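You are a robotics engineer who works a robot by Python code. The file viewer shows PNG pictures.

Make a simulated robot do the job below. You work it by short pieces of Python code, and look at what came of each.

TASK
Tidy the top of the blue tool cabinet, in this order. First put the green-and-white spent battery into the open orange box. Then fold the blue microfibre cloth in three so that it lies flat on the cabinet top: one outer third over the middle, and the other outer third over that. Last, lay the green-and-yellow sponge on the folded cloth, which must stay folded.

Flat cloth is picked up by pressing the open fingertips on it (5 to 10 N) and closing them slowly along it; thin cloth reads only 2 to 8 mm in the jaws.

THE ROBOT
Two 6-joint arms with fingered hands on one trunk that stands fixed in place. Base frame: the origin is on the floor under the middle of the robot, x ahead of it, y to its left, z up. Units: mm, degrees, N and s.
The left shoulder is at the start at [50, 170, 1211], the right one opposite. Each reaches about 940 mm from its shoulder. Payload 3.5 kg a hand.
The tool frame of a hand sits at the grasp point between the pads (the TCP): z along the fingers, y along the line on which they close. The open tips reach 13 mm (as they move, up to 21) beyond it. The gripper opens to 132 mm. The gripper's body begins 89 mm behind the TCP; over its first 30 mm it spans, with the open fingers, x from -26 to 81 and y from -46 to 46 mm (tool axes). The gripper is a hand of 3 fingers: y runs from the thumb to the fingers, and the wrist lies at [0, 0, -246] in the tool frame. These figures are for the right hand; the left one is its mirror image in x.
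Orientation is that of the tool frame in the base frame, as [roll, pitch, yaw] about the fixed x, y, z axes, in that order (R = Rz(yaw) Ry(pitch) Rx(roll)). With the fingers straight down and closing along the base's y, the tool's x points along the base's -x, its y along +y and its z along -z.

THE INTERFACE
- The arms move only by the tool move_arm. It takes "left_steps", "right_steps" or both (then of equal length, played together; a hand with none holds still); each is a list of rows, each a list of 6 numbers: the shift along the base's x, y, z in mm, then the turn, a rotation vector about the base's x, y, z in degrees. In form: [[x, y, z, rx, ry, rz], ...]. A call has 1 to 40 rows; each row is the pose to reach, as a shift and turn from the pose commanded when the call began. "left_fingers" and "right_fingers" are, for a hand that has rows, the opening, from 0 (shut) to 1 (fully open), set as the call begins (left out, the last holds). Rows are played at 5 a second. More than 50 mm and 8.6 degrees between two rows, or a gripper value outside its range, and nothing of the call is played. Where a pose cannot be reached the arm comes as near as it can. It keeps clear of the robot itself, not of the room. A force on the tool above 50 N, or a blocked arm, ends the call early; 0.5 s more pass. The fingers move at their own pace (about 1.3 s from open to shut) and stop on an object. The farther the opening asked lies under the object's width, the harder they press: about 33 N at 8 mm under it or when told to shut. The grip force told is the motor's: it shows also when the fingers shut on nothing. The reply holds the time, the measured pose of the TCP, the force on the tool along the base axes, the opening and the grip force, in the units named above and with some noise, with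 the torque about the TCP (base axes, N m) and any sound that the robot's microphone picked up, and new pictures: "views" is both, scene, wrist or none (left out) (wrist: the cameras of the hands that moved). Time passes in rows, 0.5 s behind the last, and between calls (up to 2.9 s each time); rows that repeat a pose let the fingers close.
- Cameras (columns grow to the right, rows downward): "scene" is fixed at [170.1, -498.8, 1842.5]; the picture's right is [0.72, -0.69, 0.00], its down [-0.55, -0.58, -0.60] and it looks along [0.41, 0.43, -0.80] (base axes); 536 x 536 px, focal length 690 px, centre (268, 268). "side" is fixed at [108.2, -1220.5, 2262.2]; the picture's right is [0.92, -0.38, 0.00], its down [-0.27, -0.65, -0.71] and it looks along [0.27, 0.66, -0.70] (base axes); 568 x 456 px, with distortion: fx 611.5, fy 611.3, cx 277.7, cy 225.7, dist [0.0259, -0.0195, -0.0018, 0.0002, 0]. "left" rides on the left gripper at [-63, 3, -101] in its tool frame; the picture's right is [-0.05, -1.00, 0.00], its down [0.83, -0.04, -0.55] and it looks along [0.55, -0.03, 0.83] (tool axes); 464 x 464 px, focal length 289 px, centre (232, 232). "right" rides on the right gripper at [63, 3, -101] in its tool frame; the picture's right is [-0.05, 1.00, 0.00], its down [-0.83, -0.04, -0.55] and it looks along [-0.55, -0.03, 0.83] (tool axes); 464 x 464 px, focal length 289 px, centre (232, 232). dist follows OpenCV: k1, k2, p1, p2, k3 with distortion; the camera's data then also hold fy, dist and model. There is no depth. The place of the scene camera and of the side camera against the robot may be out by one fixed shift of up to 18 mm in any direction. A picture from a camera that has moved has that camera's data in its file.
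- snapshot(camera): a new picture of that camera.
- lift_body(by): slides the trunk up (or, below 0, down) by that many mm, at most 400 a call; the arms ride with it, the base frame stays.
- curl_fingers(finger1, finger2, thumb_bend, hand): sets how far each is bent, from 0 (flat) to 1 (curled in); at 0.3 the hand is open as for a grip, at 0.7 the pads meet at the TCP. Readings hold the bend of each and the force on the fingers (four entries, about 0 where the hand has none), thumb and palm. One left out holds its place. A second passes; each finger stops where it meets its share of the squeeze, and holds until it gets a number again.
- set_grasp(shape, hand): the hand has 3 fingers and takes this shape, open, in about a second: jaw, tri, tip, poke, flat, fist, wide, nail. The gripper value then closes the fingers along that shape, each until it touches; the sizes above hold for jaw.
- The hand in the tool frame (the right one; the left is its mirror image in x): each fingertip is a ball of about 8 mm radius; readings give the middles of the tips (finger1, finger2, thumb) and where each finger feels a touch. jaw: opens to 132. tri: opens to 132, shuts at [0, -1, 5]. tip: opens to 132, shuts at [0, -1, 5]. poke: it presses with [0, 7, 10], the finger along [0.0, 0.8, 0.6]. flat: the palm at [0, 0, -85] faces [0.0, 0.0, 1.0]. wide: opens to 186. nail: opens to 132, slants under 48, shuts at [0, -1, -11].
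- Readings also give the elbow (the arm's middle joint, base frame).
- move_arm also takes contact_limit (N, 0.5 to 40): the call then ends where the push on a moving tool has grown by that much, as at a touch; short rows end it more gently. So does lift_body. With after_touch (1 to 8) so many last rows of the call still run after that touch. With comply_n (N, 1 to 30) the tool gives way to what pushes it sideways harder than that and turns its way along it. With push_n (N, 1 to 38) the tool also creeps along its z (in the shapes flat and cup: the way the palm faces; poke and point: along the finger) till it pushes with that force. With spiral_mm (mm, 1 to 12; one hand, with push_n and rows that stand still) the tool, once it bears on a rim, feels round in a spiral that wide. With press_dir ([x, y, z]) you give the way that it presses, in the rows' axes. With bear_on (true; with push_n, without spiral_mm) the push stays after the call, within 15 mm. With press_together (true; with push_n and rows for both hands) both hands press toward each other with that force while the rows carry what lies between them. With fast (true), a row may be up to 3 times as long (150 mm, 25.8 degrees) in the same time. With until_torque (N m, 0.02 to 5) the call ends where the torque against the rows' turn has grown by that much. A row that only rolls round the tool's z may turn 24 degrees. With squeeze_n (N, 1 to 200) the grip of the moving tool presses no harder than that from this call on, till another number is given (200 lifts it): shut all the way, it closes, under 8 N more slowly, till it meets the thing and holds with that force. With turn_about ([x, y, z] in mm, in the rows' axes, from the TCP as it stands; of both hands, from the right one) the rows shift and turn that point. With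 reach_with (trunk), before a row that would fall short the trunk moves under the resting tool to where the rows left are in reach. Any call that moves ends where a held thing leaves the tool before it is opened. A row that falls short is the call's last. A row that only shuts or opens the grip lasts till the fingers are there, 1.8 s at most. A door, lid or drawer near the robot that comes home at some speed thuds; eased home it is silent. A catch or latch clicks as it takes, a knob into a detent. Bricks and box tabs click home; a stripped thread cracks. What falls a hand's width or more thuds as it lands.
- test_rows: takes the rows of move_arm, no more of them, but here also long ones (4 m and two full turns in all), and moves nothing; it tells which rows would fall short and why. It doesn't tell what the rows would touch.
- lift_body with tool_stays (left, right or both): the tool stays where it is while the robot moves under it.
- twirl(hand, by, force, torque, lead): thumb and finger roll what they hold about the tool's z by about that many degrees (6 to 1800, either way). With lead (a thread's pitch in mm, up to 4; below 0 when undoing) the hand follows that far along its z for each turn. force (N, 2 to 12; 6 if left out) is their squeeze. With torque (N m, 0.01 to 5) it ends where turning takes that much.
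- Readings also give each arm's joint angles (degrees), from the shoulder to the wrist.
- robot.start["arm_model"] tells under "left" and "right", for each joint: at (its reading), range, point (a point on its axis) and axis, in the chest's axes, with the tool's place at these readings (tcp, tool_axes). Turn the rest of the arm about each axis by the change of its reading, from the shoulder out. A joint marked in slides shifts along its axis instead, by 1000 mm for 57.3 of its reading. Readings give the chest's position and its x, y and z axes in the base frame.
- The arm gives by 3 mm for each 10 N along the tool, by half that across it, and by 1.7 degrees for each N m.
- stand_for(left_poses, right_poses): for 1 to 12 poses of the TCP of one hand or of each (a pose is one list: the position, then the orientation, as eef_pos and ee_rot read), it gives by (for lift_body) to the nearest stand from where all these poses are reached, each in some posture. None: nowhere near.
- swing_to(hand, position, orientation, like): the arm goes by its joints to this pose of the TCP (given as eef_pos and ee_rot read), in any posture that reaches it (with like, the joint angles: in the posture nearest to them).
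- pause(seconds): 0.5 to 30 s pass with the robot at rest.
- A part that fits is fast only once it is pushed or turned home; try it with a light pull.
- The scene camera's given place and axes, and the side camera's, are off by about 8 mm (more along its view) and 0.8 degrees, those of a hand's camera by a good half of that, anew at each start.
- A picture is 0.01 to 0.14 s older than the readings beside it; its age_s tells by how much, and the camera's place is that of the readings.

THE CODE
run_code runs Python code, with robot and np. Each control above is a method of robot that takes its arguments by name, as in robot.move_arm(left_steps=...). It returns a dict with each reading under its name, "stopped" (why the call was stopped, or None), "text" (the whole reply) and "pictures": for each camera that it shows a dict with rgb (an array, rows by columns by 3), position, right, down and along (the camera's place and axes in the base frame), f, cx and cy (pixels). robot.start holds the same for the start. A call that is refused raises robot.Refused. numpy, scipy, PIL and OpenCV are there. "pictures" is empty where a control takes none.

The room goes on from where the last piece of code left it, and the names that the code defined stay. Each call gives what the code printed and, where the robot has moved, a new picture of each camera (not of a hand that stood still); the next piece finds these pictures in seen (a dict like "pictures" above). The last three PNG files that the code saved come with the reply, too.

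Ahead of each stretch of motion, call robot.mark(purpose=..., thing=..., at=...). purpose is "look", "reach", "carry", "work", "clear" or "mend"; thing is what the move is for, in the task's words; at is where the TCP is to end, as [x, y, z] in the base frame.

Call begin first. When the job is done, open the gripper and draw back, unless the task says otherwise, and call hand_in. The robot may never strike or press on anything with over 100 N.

Request:
begin()

```text
The code runs in /workdir/runs/start0.
clock: 0.0
left_eef_pos: [652.0, 159.0, 1226.4]
left_ee_rot: [180.0, 0.0, 179.9]
left_contact_force: [-0.4, 0.2, -0.6]
left_wrist_torque: [-0.02, -0.01, -0.01]
left_finger_gap: 131.9
left_finger_force: 0.0
left_shape: jaw
left_bend: [0.3, 0.3, 0.3]
left_finger forces: [0.1, 0.1, 0.0, 0.1, 0.0, 0.0]
left_fingertips: [[-11.8, 73.8, 4.7], [12.4, 74.1, 4.3], [-0.3, -75.1, 4.4]]
left_joint angles: [-1.0, 113.7, 0.0, 13.5, 0.0, -113.7, 91.0]
left_elbow: [558.2, 159.2, 1433.4]
right_eef_pos: [567.2, -361.7, 1223.9]
right_ee_rot: [-179.8, 0.4, 179.9]
right_contact_force: [-0.2, 0.5, -0.5]
right_wrist_torque: [-0.03, -0.02, 0.0]
right_finger_gap: 131.8
right_finger_force: 0.0
right_shape: jaw
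right_bend: [0.3, 0.3, 0.3]
right_finger forces: [0.1, 0.0, 0.0, 0.0, 0.0, 0.0]
right_fingertips: [[11.9, 73.8, 5.0], [-12.2, 74.4, 4.6], [-0.4, -75.9, 3.5]]
right_joint angles: [20.3, 115.6, 0.0, 10.7, 0.0, -115.2, -110.3]
right_elbow: [477.9, -331.8, 1427.9]
trunk travel left (down, up): [-696.0, 14.0]
chest position: [1.5, 0.2, 1210.2]
chest axes: [[1.0, 0.0, -0.0011], [0.0, 1.0, 0.0002], [0.0011, -0.0002, 1.0]]
at 0 s; pictures: scene, right, left, side
```

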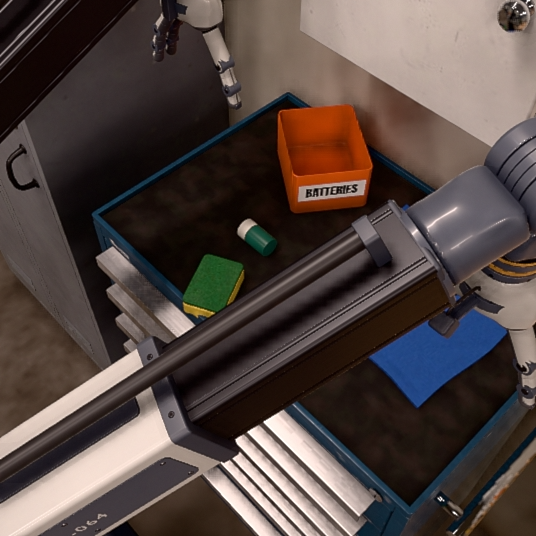

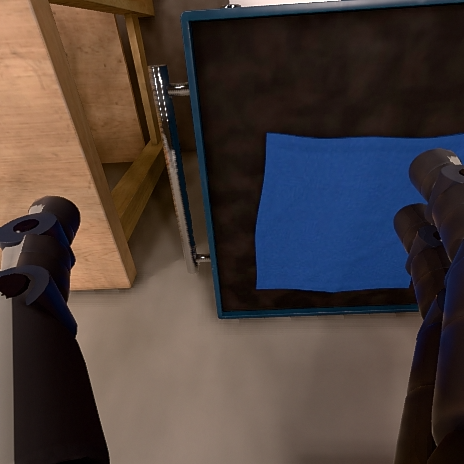

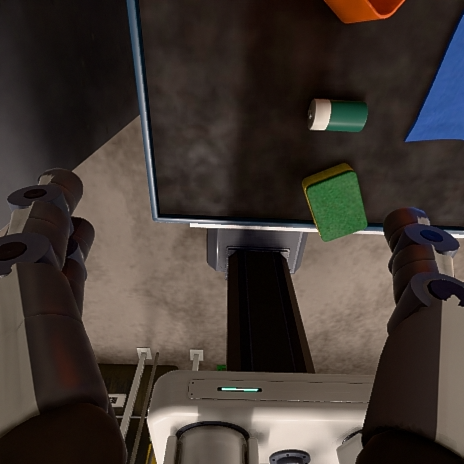

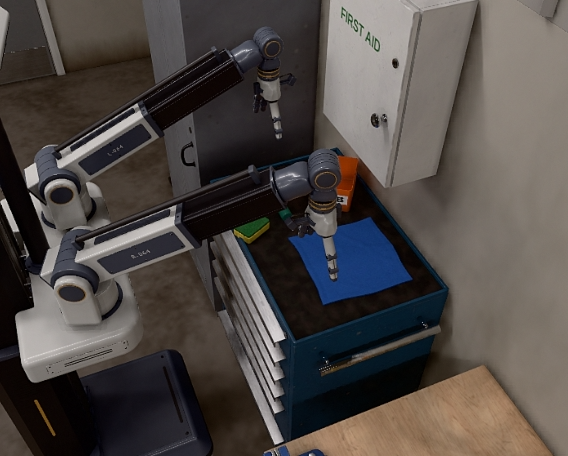

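```python
import numpy as np, cv2, json
from PIL import Image
S=robot.start
print(S.keys())
for k,p in S['pictures'].items():
    print(k,{a:b for a,b in p.items() if a!='rgb'})
print(json.dumps(S['arm_model'],default=lambda o:np.array(o).tolist()))
def save(p,name,scale=2,box=None):
    im=Image.fromarray(np.asarray(p['rgb']).astype(np.uint8))
    if box: im=im.crop(box)
    im=im.resize((int(im.width*scale),int(im.height*scale)),Image.BICUBIC); im.save(name)
P0=S['pictures']
save(P0['scene'],'scene0.png');save(P0['side'],'side0.png',4,(200,110,480,400));save(P0['left'],'left0.png');
```

```text
dict_keys(['stopped', 'text', 'clock', 'left_eef_pos', 'left_ee_rot', 'left_contact_force', 'left_wrist_torque', 'left_finger_gap', 'left_finger_force', 'left_shape', 'left_bend', 'left_finger forces', 'left_fingertips', 'left_joint angles', 'left_elbow', 'right_eef_pos', 'right_ee_rot', 'right_contact_force', 'right_wrist_torque', 'right_finger_gap', 'right_finger_force', 'right_shape', 'right_bend', 'right_finger forces', 'right_fingertips', 'right_joint angles', 'right_elbow', 'trunk travel left (down, up)', 'chest position', 'chest axes', 'pictures', 'arm_model'])
scene {'position': array([ 170.1, -498.8, 1842.5]), 'right': array([ 0.7231, -0.6908,  0.    ]), 'down': array([-0.5546, -0.5805, -0.5962]), 'along': array([ 0.4118,  0.4311, -0.8028]), 'f': 689.8, 'cx': 268.0, 'cy': 268.0, 'age_s': 0.022}
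right {'position': array([ 502.6, -357.9, 1324.9]), 'right': array([ 0.0507,  0.9987, -0.0035]), 'down': array([ 0.8278, -0.0402,  0.5596]), 'along': array([ 0.5587, -0.0312, -0.8288]), 'f': 288.8, 'cx': 232.0, 'cy': 232.0, 'age_s': 0.036}
left {'position': array([ 714.1,  160.4, 1326.8]), 'right': array([ 5.160e-02, -9.986e-01,  7.000e-04]), 'down': array([-0.8299, -0.0425,  0.5562]), 'along': array([-0.5554, -0.0292, -0.8311]), 'f': 288.8, 'cx': 232.0, 'cy': 232.0, 'age_s': 0.025}
side {'position': array([  108.2, -1220.5,  2262.2]), 'right': array([ 0.9241, -0.3822,  0.    ]), 'down': array([-0.2673, -0.6462, -0.7148]), 'along': array([ 0.2732,  0.6606, -0.6993]), 'f': 611.5, 'cx': 277.7, 'cy': 225.7, 'fy': 611.3, 'dist': array([ 0.0259, -0.0195, -0.0018,  0.0002,  0.    ]), 'model': 'radial', 'age_s': 0.038}
{"left": {"at": [-1.01, 113.71, 0.0, 13.51, 0.0, -113.71, 91.01], "range": [[-107.0, 107.0], [38.0, 138.0], [0.0, 0.0], [0.0, 16.0], [-164.0, 164.0], [-115.0, 115.0], [-172.0, 172.0]], "point": [[48.9, 170.3, -129.2], [48.7, 170.3, 0.8], [323.2, 165.5, 121.7], [557.3, 161.4, 224.8], [557.3, 161.4, 224.8], [648.8, 159.8, 265.1], [648.9, 159.8, 200.1]], "axis": [[-0.0011, 0.0002, 1.0], [-0.0176, -0.9998, 0.0002], [0.0, 0.0, 0.0], [0.915, -0.016, 0.4031], [-0.915, 0.016, -0.4031], [-0.0176, -0.9998, 0.0002], [-0.0011, 0.0002, 1.0]], "slides": [false, false, false, true, false, false, false], "tcp": [649.1, 159.7, 18.8], "tool_axes": [[-1.0, 0.0, -0.0011], [0.0, 1.0, -0.0002], [0.0011, -0.0002, -1.0]]}, "right": {"at": [20.32, 115.61, 0.0, 10.71, 0.0, -115.17, -110.32], "range": [[-107.0, 107.0], [38.0, 138.0], [0.0, 0.0], [0.0, 16.0], [-164.0, 164.0], [-115.0, 115.0], [-172.0, 172.0]], "point": [[48.9, -169.7, -129.2], [48.7, -169.7, 0.8], [302.3, -263.6, 130.8], [477.1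, -328.3, 220.5], [477.1, -328.3, 220.5], [561.6, -359.7, 263.8], [562.2, -359.8, 198.8]], "axis": [[0.0011, -0.0002, -1.0], [-0.3472, -0.9378, -0.0001], [0.0, 0.0, 0.0], [0.8452, -0.313, 0.4333], [0.8452, -0.313, 0.4333], [-0.3473, -0.9378, -0.0001], [0.0083, -0.003, -1.0]], "slides": [false, false, false, true, false, false, false], "tcp": [563.7, -360.4, 17.4], "tool_axes": [[-1.0, -0.0001, -0.0083], [0.0, 1.0, -0.003], [0.0083, -0.003, -1.0]]}}
at 0 s; pictures: scene0.png, side0.png, left0.png
```

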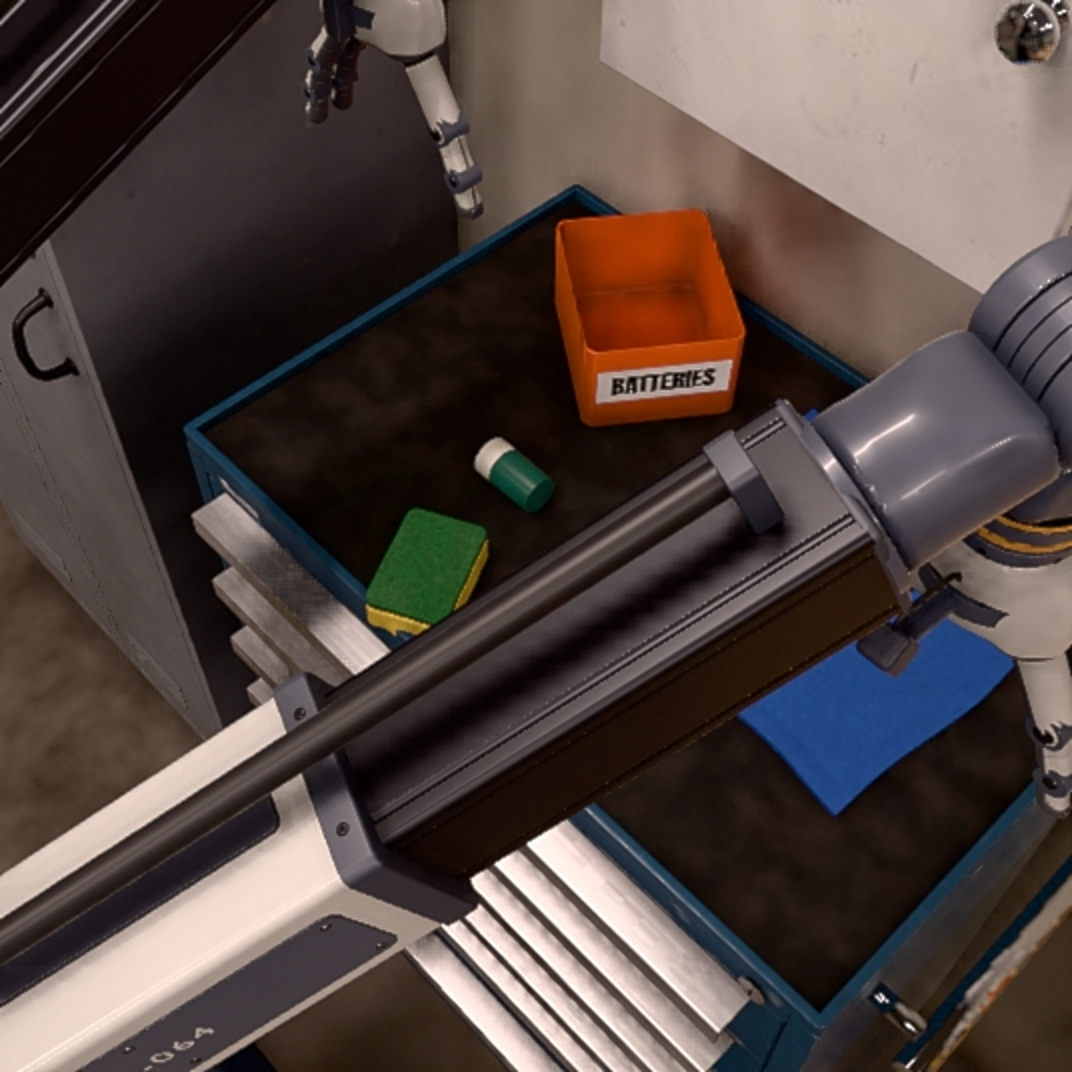

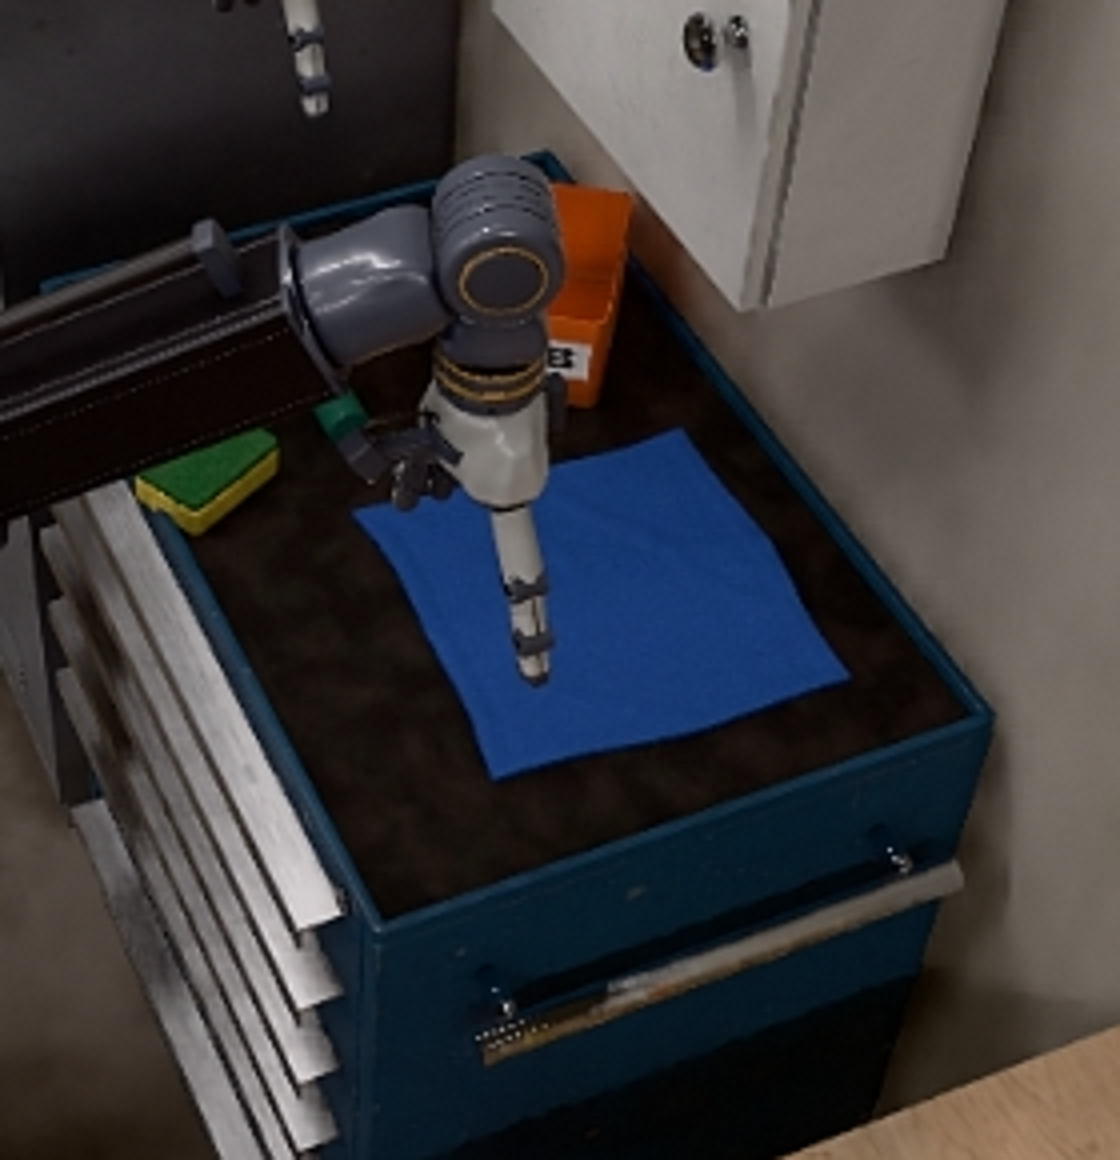

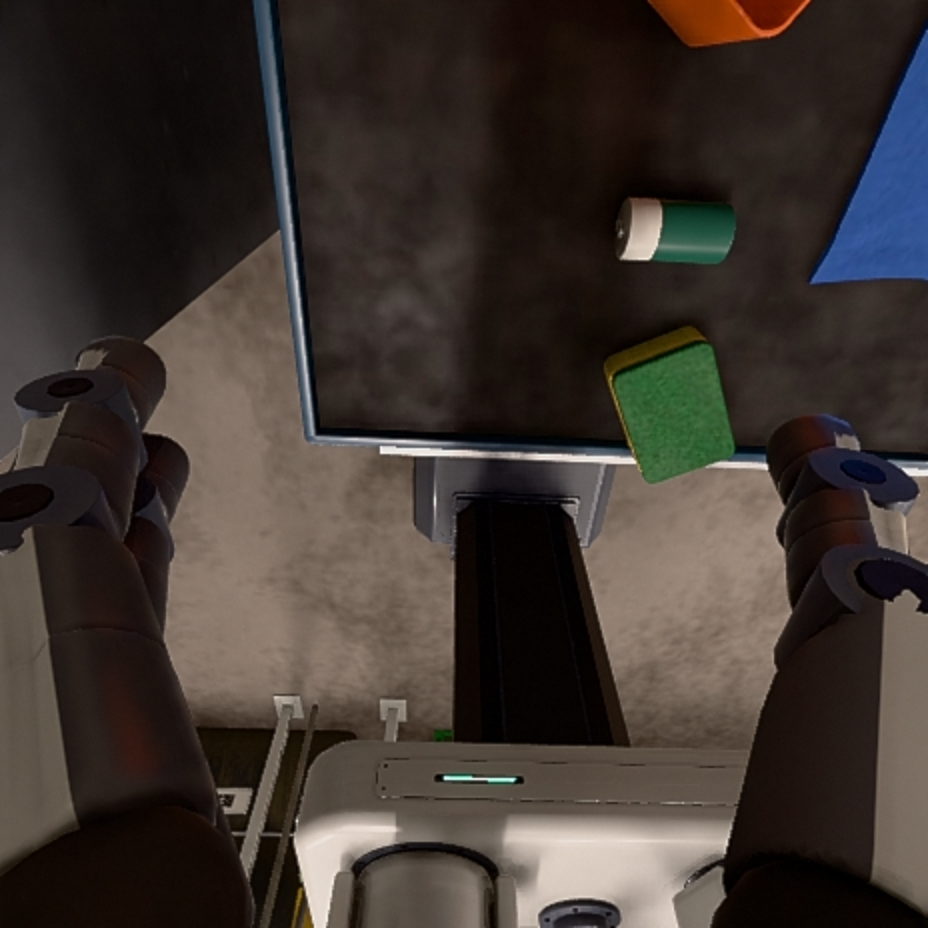

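```python
def ray(p,u,v):
    if 'dist' in p:
        K=np.array([[p['f'],0,p['cx']],[0,p.get('fy',p['f']),p['cy']],[0,0,1.]])
        x,y=cv2.undistortPoints(np.array([[[u,v]]],float),K,np.array(p['dist'],float))[0,0]
    else: x,y=(u-p['cx'])/p['f'],(v-p['cy'])/p['f']
    d=np.array(p['along'])+x*np.array(p['right'])+y*np.array(p['down'])
    return np.array(p['position'],float),d/np.linalg.norm(d)
def onz(p,u,v,z):
    o,d=ray(p,u,v); return o+d*(z-o[2])/d[2]
def tri(*obs):
    A=np.zeros((3,3));b=np.zeros(3);R=[]
    for p,u,v in obs:
        o,d=ray(p,u,v);M=np.eye(3)-np.outer(d,d);A+=M;b+=M@o;R.append((o,M))
    X=np.linalg.solve(A,b)
    return X.round(1),[round(float(np.linalg.norm(M@(X-o))),1) for o,M in R]
def proj(p,X):
    X=np.atleast_2d(np.array(X,float))-np.array(p['position'])
    c=np.stack([X@np.array(p['right']),X@np.array(p['down']),X@np.array(p['along'])],1)
    if 'dist' in p:
        K=np.array([[p['f'],0,p['cx']],[0,p.get('fy',p['f']),p['cy']],[0,0,1.]])
        return cv2.projectPoints(c,np.zeros(3),np.zeros(3),K,np.array(p['dist'],float))[0][:,0]
    return np.stack([p['cx']+p['f']*c[:,0]/c[:,2],p['cy']+p['f']*c[:,1]/c[:,2]],1)
sc,sd,L,Rr=P0['scene'],P0['side'],P0['left'],P0['right']
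def sdp(x,y): return (sd,200+x/4,110+y/4)
print('cloth near right',tri((sc,417.5,407),sdp(495,779),(Rr,267,133)))
print('cloth far right',tri(sdp(850,678),(Rr,256.5,289)))
print('cloth near left',tri(sdp(354,511),(L,405,141.5)))
print('cab near right',tri((sc,410,511),sdp(380,932),(Rr,183,13)))
print('cab far right',tri(sdp(992,712),(Rr,218,318)))
print('cab near left',tri((sc,93,215),(L,153,221),sdp(43,283)))
print('cab far left',tri((sc,289,92),sdp(548,150)))
print('bat',tri((sc,257,237),(L,338,115)))
print('sponge c', tri((sc,206.5,254),(L,356,171)),tri((sc,206.5,254),(L,307,186)))
save(P0['right'],'right0.png')
save(P0['side'],'side0f.png',2)
```

```text
cloth near right (array([ 602.4, -332.6,  975.5]), [11.7, 6.3, 10.8])
cloth far right (array([ 881.5, -332.7,  954.9]), [3.8, 3.8])
cloth near left (array([621.7, -58.4, 969.8]), [1.6, 1.6])
cab near right (array([ 484.3, -415.1,  975.7]), [11.5, 5.5, 10.3])
cab far right (array([ 946.2, -405.5,  966. ]), [5.9, 5.9])
cab near left (array([487.4, 262.8, 970.6]), [9.5, 1.7, 9.4])
cab far left (array([ 919.5,  227.4, 1006.2]), [8.4, 8.4])
bat (array([647.7,  30.3, 967.6]), [2.2, 2.2])
sponge c (array([ 571.2,   21.7, 1002.4]), [25.3, 25.3]) (array([560.5,  53. , 979.5]), [1.5, 1.5])
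at 0 s; pictures: right0.png, side0f.png
```

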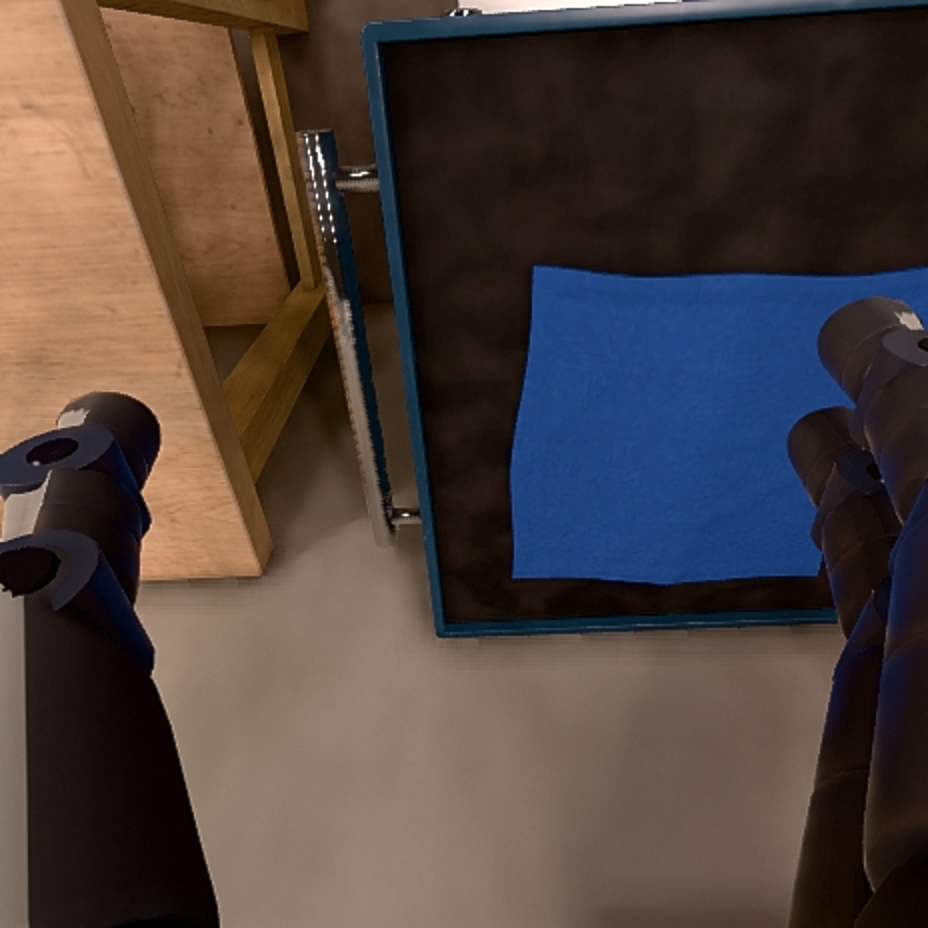

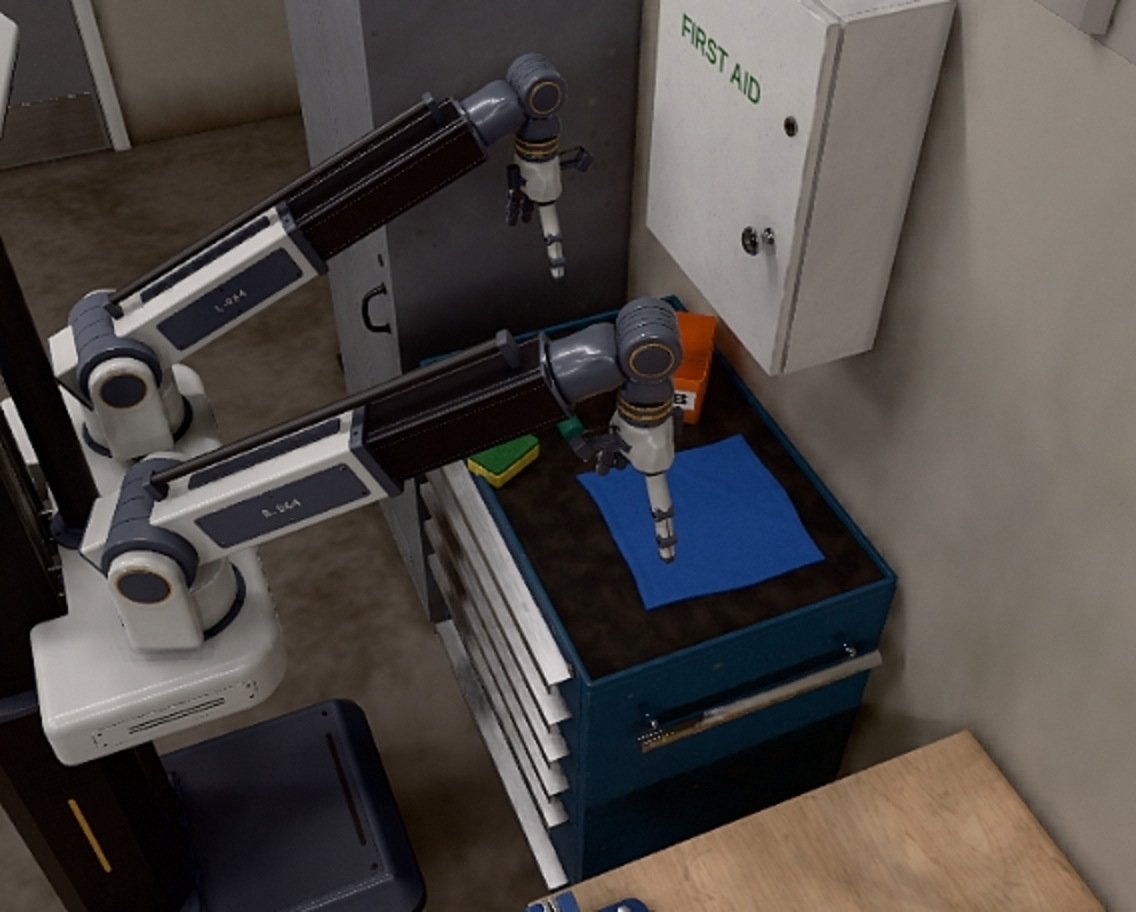

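```python
save(sc,'a.png',5,(130,0,330,130))
save(sc,'b.png',5,(160,80,400,330))
save(sd,'c.png',6,(220,100,450,300))
print('first aid left front bottom',tri((sc,300.5,31),(sd,323.5,113)))
```

```text
first aid left front bottom (array([ 785. ,   79.5, 1272.1]), [6.2, 6.2])
at 0 s; pictures: a.png, b.png, c.png
```

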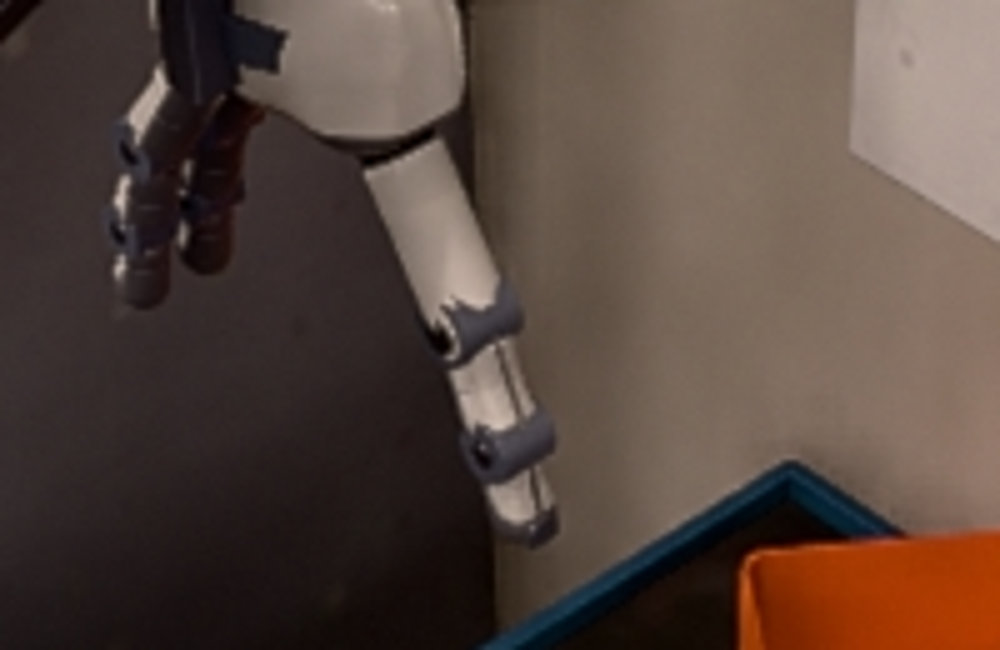

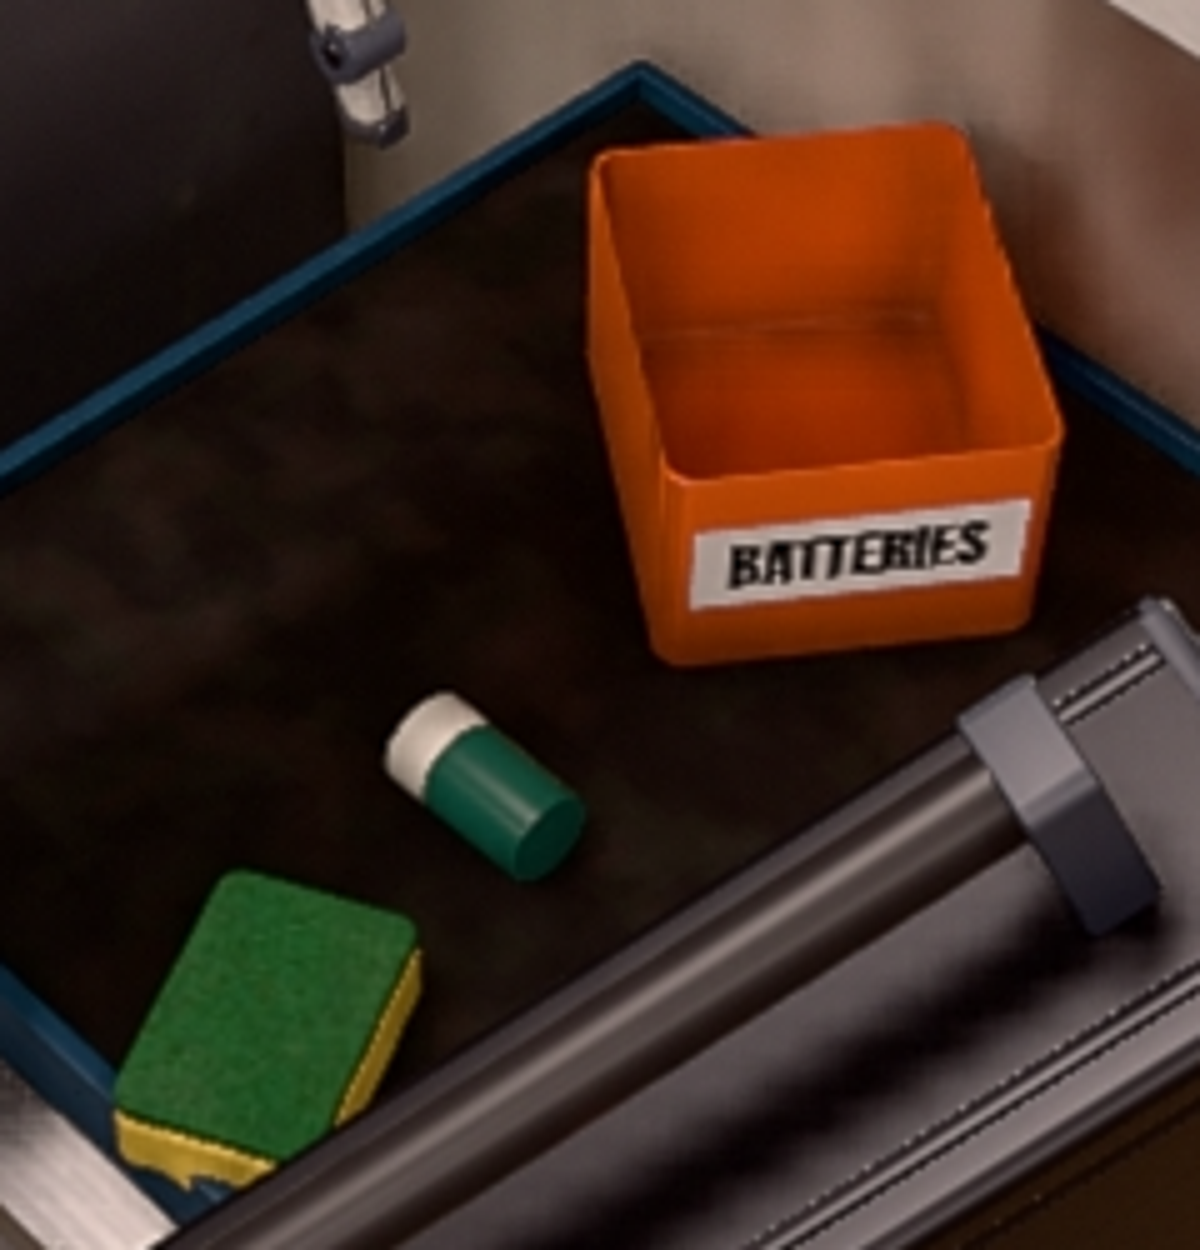

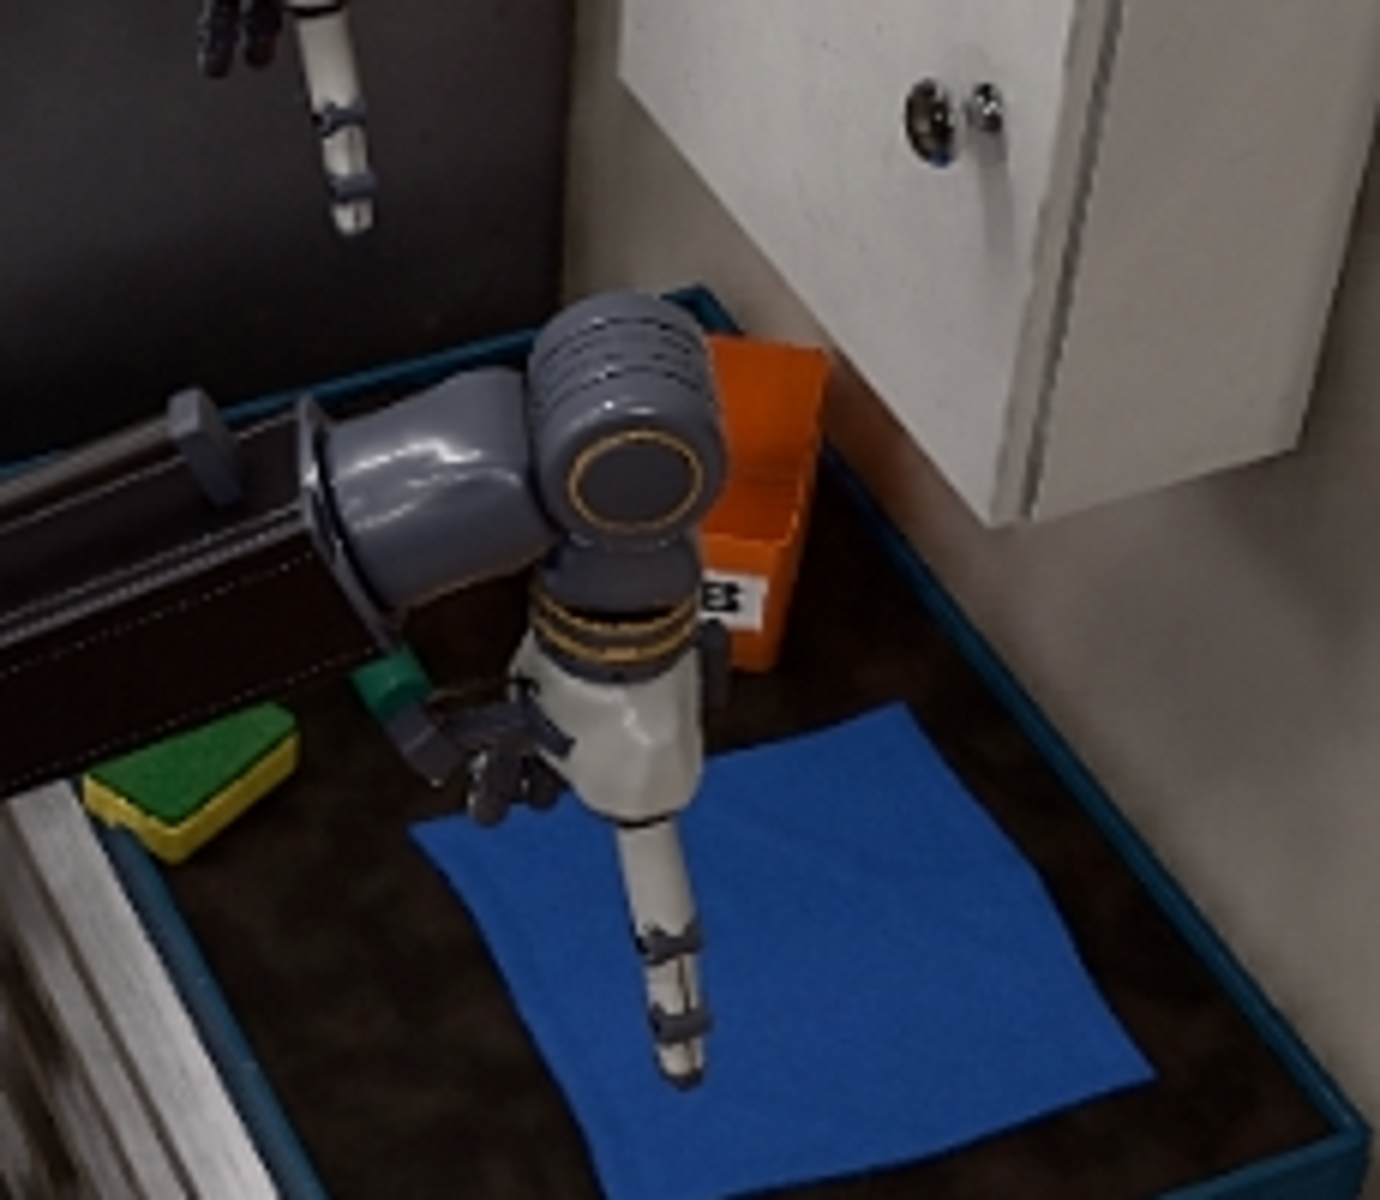

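```python
from scipy.spatial.transform import Rotation as Rot
from scipy.optimize import least_squares
def toolR(r,h): return Rot.from_euler('xyz',r[h+'_ee_rot'],degrees=True).as_matrix()
def tips(r,h): return np.array(r[h+'_eef_pos'])+np.array(r[h+'_fingertips'])@toolR(r,h).T
def corr(p,x):
    # x: shift (cam axes), rotvec deg (cam axes)
    A=np.stack([p['right'],p['down'],p['along']],1)
    B=A@Rot.from_rotvec(np.radians(x[3:])).as_matrix()
    q=dict(p);q['position']=np.array(p['position'])+A@x[:3];q['right'],q['down'],q['along']=B.T
    return q
tl,tr=tips(S,'left'),tips(S,'right');print(tl,tr)
cams={'scene':('scene',sc),'side':('side',sd),'L0':('left',L),'R0':('right',Rr)}
known=[(tl[2],'scene',234,103),(tl[2],'side',278.7,136.3),(tl[1],'scene',158,56.6),(tl[0],'scene',171,50),(tl[1],'side',256.2,109.5),(tl[0],'side',263.3,108),(tr[2],'side',333.3,278),(tr[2],'scene',528.5,398)]
def sq(x,y): return ('side',200+x/4,110+y/4)
pts={
'cl_nr':([('scene',417.5,407),sq(495,779),('R0',267,133)],0),
'cl_fr':([sq(850,678),('R0',256.5,289),('scene',507.5,331)],0),
'cl_nl':([sq(354,511),('L0',405,141.5)],0),
'cl_fl':([('side',220+902/6,100+701/6)],0),
'cab_nr':([('scene',410,511),sq(380,932),('R0',183,13)],1),
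'cab_fr':([sq(992,712),('R0',218,318)],1),
'cab_nl':([('scene',93,215),('L0',153,221),sq(43,283)],1),
'cab_fl':([('scene',288.4,92),sq(548,150)],1),
'bat':([('scene',257,237),('L0',338,115)],None),
'fa':([('scene',300.5,30),('side',323,112.7)],None),
'box_tr':([('scene',160+960/5,80+124/5),('side',220+828/6,100+350/6)],None),
'box_nr':([('scene',160+1060/5,80+440/5),('side',220+797/6,100+540/6)],None),
}
pts['cl_fr']=(pts['cl_fr'][0][:2],0)
def BA(verbose=True):
    names=list(pts);cn=['scene','side','left','right']
    X0=[]
    for n in names:
        ob,g=pts[n]
        X0.append(tri(*[(cams[c][1],u,v) for c,u,v in ob])[0] if len(ob)>1 else onz(cams[ob[0][0]][1],*ob[0][1:],955))
    def f(x):
        C={c:x[6*i:6*i+6] for i,c in enumerate(cn)};zz=x[24:26];X=x[26:].reshape(-1,3)
        cc={k:corr(p,C[c]) for k,(c,p) in cams.items()}
        r=[]
        for c in cn:
            s=np.array([10,10,12,.6,.6,.6]) if c in('scene','side') else np.array([3,3,4,.35,.35,.35])
            r+=list(C[c]/s)
        for P,c,u,v in known: r+=list((proj(cc[c],P)[0]-[u,v])/1.0)
        for n,P in zip(names,X):
            for c,u,v in pts[n][0]: r+=list((proj(cc[c],P)[0]-[u,v])/0.8)
            if pts[n][1] is not None: r.append((P[2]-zz[pts[n][1]])/1.)
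        if 'ZT' in globals(): r.append((zz[0]-ZT)/0.7)
        return np.array(r)
    s=least_squares(f,np.r_[np.zeros(24),955,965,np.ravel(X0)],loss='soft_l1')
    x=s.x
    if verbose:
        print(x[:24].reshape(4,6).round(2),x[24:26].round(1),s.cost, np.abs(s.fun).max())
        for n,P in zip(names,x[26:].reshape(-1,3)): print(n,P.round(1))
    return {c:x[6*i:6*i+6] for i,c in enumerate(cn)}
CC=BA()
def cam(n,p): return corr(p,CC[n])
sc1,sd1,L1,R1=cam('scene',sc),cam('side',sd),cam('left',L),cam('right',Rr)
```

```text
[[ 663.92878726  232.77929272 1221.7       ]
 [ 639.72934772  233.12152921 1222.1       ]
 [ 652.16892538   83.89959079 1222.        ]] [[ 555.46578658 -287.89731041 1218.55947151]
 [ 579.56343434 -287.33797526 1219.12561336]
 [ 567.49008331 -437.61237678 1220.66783311]]
[[ -8.84 -10.68  17.49   0.09   0.05   0.03]
 [  2.97  -9.2   17.98  -0.44  -0.13   0.24]
 [ -1.1    0.5   -0.67  -0.05  -0.05  -0.16]
 [ -0.55   3.16   6.1   -0.35  -0.04  -0.06]] [964.8 972. ] 9.487298542439035 1.5241269287919428
cl_nr [ 609.2 -323.2  964.8]
cl_fr [ 873.2 -336.7  964.8]
cl_nl [618.9 -59.3 964.9]
cl_fl [885.1 -75.  964.8]
cab_nr [ 489.2 -406.8  972. ]
cab_fr [ 938.5 -407.5  972. ]
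cab_nl [488.4 264.6 971.9]
cab_fl [941.7 263.5 972. ]
bat [647.9  37.7 979.9]
fa [ 794.5  100.1 1258.2]
box_tr [ 921.7   91.5 1056.9]
box_nr [ 844.3  -23.4 1043.2]
at 0 s; pictures: none, as the robot has not moved
```

```python
def sb(x,y): return (160+x/5,80+y/5)
ZT0=964
# box bottom corners
for n,(x,y) in dict(bn=(660,668),br=(1030,625),bl=(586,355)).items(): print(n,onz(sc1,*sb(x,y),ZT0).round(1))
print('bottom near L',onz(L1,345,23.5,ZT0).round(1))
print('near top corner',tri((sc1,*sb(675,480)),(L1,383,17)))
for z in (1040,1050,1060):
    c=np.array([onz(sc1,*sb(x,y),z) for x,y in [(668,487),(1068,440),(960,118),(588,155)]])
    print(z,c.round(0).tolist(),c.mean(0).round(0),np.linalg.norm(c-np.roll(c,1,0),axis=1).round(0))
# first aid
print(onz(sd1,220+990/6,100+528/6,1258),onz(sd1,220+1297/6,100+450/6,1258))
print('knob',tri((sc1,513,16),(sd1,220+930/6,100+122/6)))
# battery
for uv in [(309,115),(367,117),(338,99.5),(338,131)]: print(onz(L1,*uv,980).round(1))
print(onz(sc1,*sb(552,835),980).round(1))
save(L,'a.png',6,(280,0,464,260))
```

```text
bn [733.2  43.9 964. ]
br [837.1 -28.9 964. ]
bl [819.5 168.2 964. ]
bottom near L [732.7  47.6 964. ]
near top corner (array([ 735.4,   45.2, 1049.9]), [1.8, 1.8])
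1040 [[740.0, 51.0, 1040.0], [848.0, -24.0, 1040.0], [940.0, 106.0, 1040.0], [833.0, 182.0, 1040.0]] [ 840.   79. 1040.] [161. 131. 159. 132.]
1050 [[733.0, 44.0, 1050.0], [840.0, -29.0, 1050.0], [931.0, 99.0, 1050.0], [825.0, 174.0, 1050.0]] [ 832.   72. 1050.] [159. 129. 157. 130.]
1060 [[726.0, 37.0, 1060.0], [831.0, -35.0, 1060.0], [921.0, 91.0, 1060.0], [816.0, 165.0, 1060.0]] [ 824.   65. 1060.] [157. 128. 155. 128.]
[ 793.48732959 -254.92775381 1258.        ] [ 936.20005774 -261.70018372 1258.        ]
knob (array([ 768.8, -209.6, 1437.5]), [1.4, 1.4])
[646.2  70.6 980. ]
[647.6   4.  980. ]
[664.   41.8 980. ]
[630.4  33.1 980. ]
[648.8   8.4 980. ]
at 0 s; pictures: a.png
```

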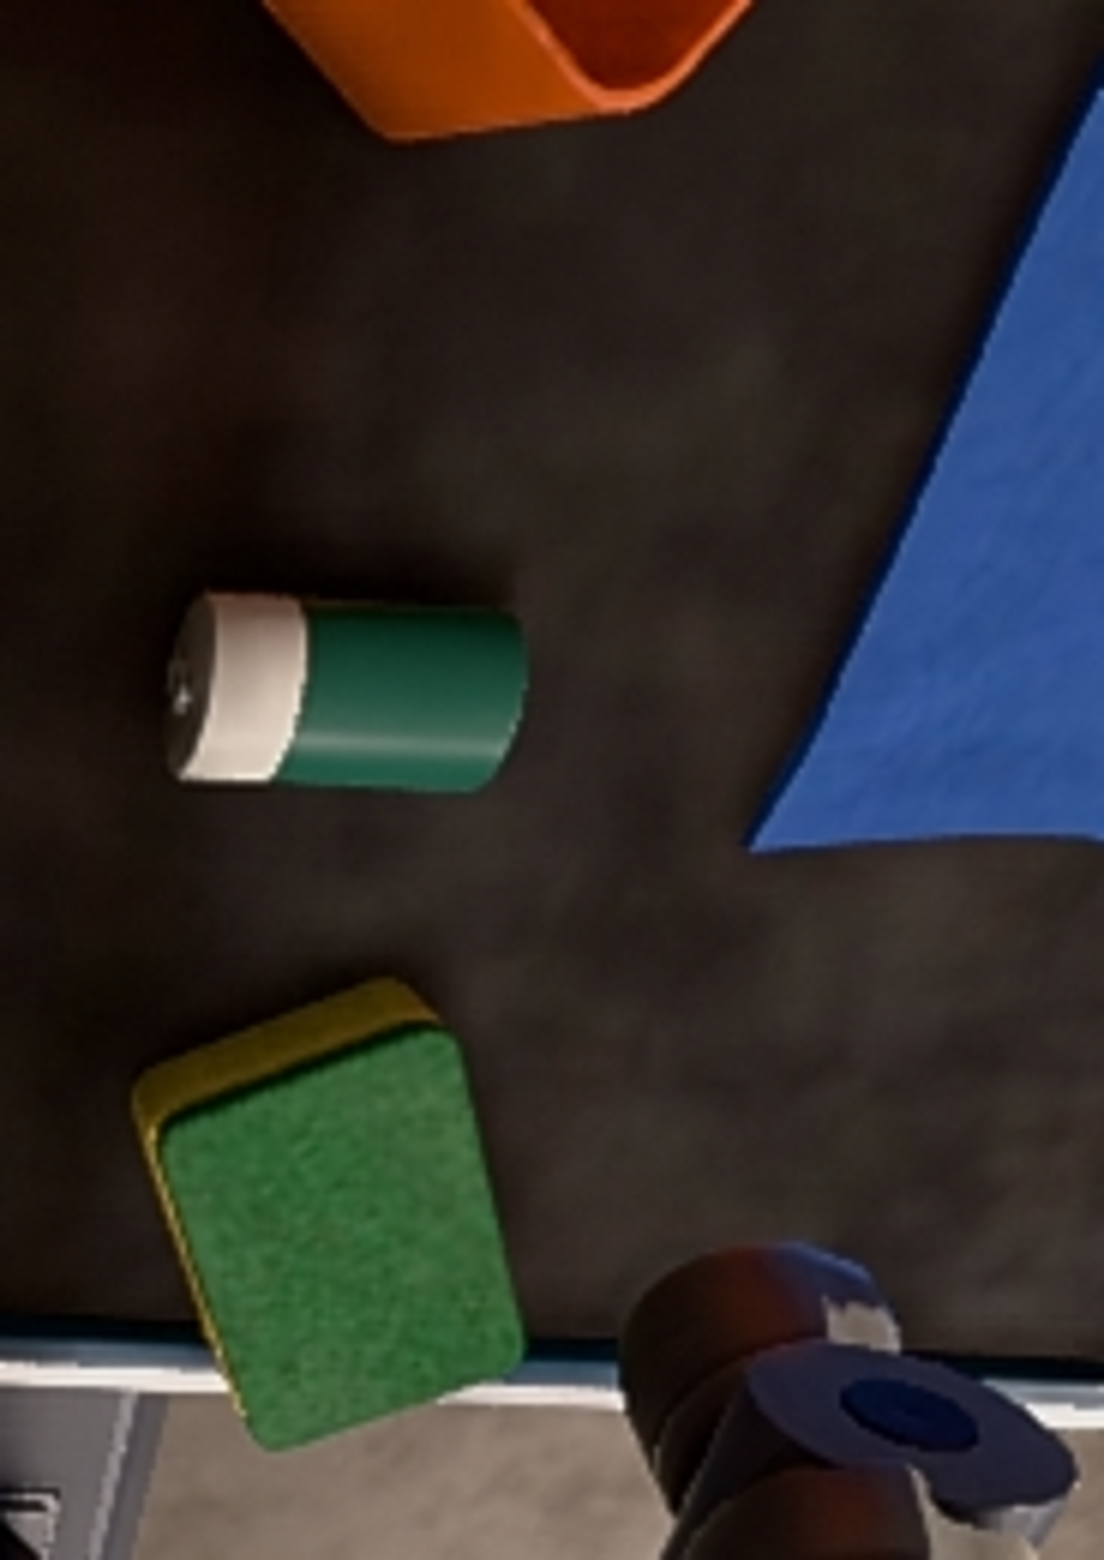

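```python
from scipy.spatial.transform import Slerp
from scipy.interpolate import PchipInterpolator
R0=Rot.from_matrix(np.diag([-1.,1,-1]))
def ori(yaw=0,tilt=0,lean=None,roll=0):
    # yaw about z from the start orientation; tilt: fingers point toward direction 'lean' (default = yaw)
    if lean is None: lean=yaw
    ax=np.array([np.sin(np.radians(lean)),-np.cos(np.radians(lean)),0])
    return Rot.from_rotvec(ax*np.radians(tilt))*Rot.from_euler('z',yaw,degrees=True)*Rot.from_euler('x',roll,degrees=True)*R0
last=S
def pose(h,r=None):
    r=r or last
    return np.array(r[h+'_eef_pos'],float),Rot.from_euler('xyz',r[h+'_ee_rot'],degrees=True)
def path(h,wps,n=None,vmax=42,wmax=7.5,ease=True,start=None):
    p0,r0=start or pose(h)
    P=np.array([p0]+[np.array(w[0],float) for w in wps]);Rs=[r0]
    for w in wps: Rs.append(w[1] if w[1] is not None else Rs[-1])
    V=np.array([(r*r0.inv()).as_rotvec(degrees=True) for r in Rs])
    seg=np.maximum(np.linalg.norm(np.diff(P,axis=0),axis=1)/vmax,np.linalg.norm(np.diff(V,axis=0),axis=1)/wmax)+1e-6
    s=np.r_[0,np.cumsum(seg)]
    F=PchipInterpolator(s,np.c_[P-p0,V])
    def mk(n):
        t=np.arange(1,n+1)/n
        if ease: t=0.45*t+0.55*(3*t**2-2*t**3)
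        return F(t*s[-1])
    if n is None:
        n=max(1,int(np.ceil(s[-1])))
        while True:
            d=np.diff(np.vstack([np.zeros(6),mk(n)]),axis=0)
            if np.linalg.norm(d[:,:3],axis=1).max()<=min(49,vmax*1.15) and np.linalg.norm(d[:,3:],axis=1).max()<=min(8.4,wmax*1.12): break
            n+=1
    return mk(n).round(2).tolist()
def show(r,hs=('left','right')):
    print('t',r['clock'],'stopped:',r['stopped'])
    for h in hs:
        print(h,{k:r.get(h+'_'+k) for k in ['eef_pos','ee_rot','contact_force','wrist_torque','finger_gap','finger_force','bend','finger forces','fingertips','joint angles']})
LOG=[]
def mv(quiet=False,**k):
    global last
    r=robot.move_arm(**k);last=r;LOG.append(r)
    if not quiet: show(r,[h for h in('left','right') if h+'_steps' in k])
    return r
def wrist(p,r): return np.array(p)-246*r.apply([0,0,1])
print(ori(-35,33).apply([0,0,1]), wrist([845,62,1005],ori(-35,32)))
def eul(r): return r.as_euler('xyz',degrees=True).round(1).tolist()
rows=path('left',[([647,38,1075],ori(-90)),([647,38,987],None),([660,40,1100],None),([800,62,1110],ori(-35,30)),([845,62,1085],ori(-35,33)),([845,62,1005],ori(-35,33))],n=40)
print(robot.test_rows(left_steps=rows)['text'])
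```

```text
[ 0.44614218 -0.31239212 -0.83867057] [ 738.21522564  136.77150397 1213.61983165]
every row is in reach
left fingertips at the last pose, as now bent (base frame): [[896.0, 116.0, 1009.0], [880.0, 127.0, 996.0], [802.0, 0.0, 1004.0]]
at 0 s; pictures: scene, side
```

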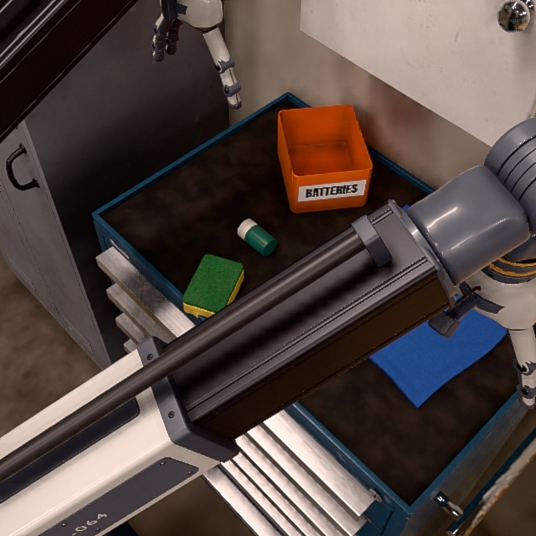

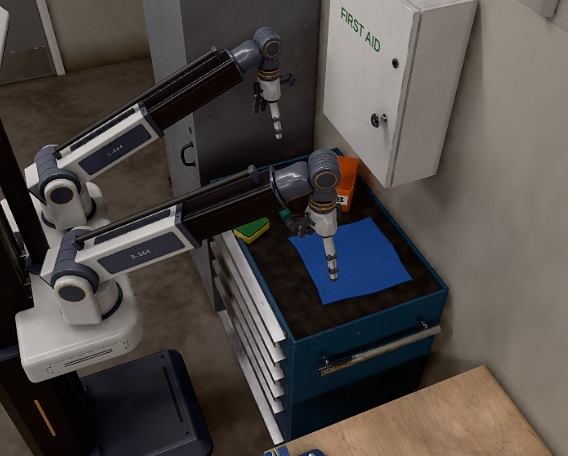

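```python
robot.mark(purpose='reach',thing='green-and-white spent battery',at=[647,38,987])
r=mv(left_steps=path('left',[([647,38,1050],ori(-90))]),left_fingers=0.5,views='both')
PB=r['pictures'];save(PB['left'],'a.png',2)
```

```text
t 3.9 stopped: None
left {'eef_pos': [644.6, 36.6, 1051.6], 'ee_rot': [179.8, 0.1, 90.1], 'contact_force': [0.0, 0.3, -0.3], 'wrist_torque': [0.02, 0.01, 0.01], 'finger_gap': 65.9, 'finger_force': 0.1, 'bend': [0.5, 0.5, 0.5], 'finger forces': [0.0, 0.0, 0.0, 0.0, 0.0, 0.1], 'fingertips': [[-12.0, 41.1, 5.2], [12.4, 41.4, 5.9], [-0.1, -42.4, 4.6]], 'joint angles': [-12.5, 98.3, 0.0, 11.1, 0.0, -98.2, 12.7]}
at 4 s; pictures: scene, left, side, a.png
```

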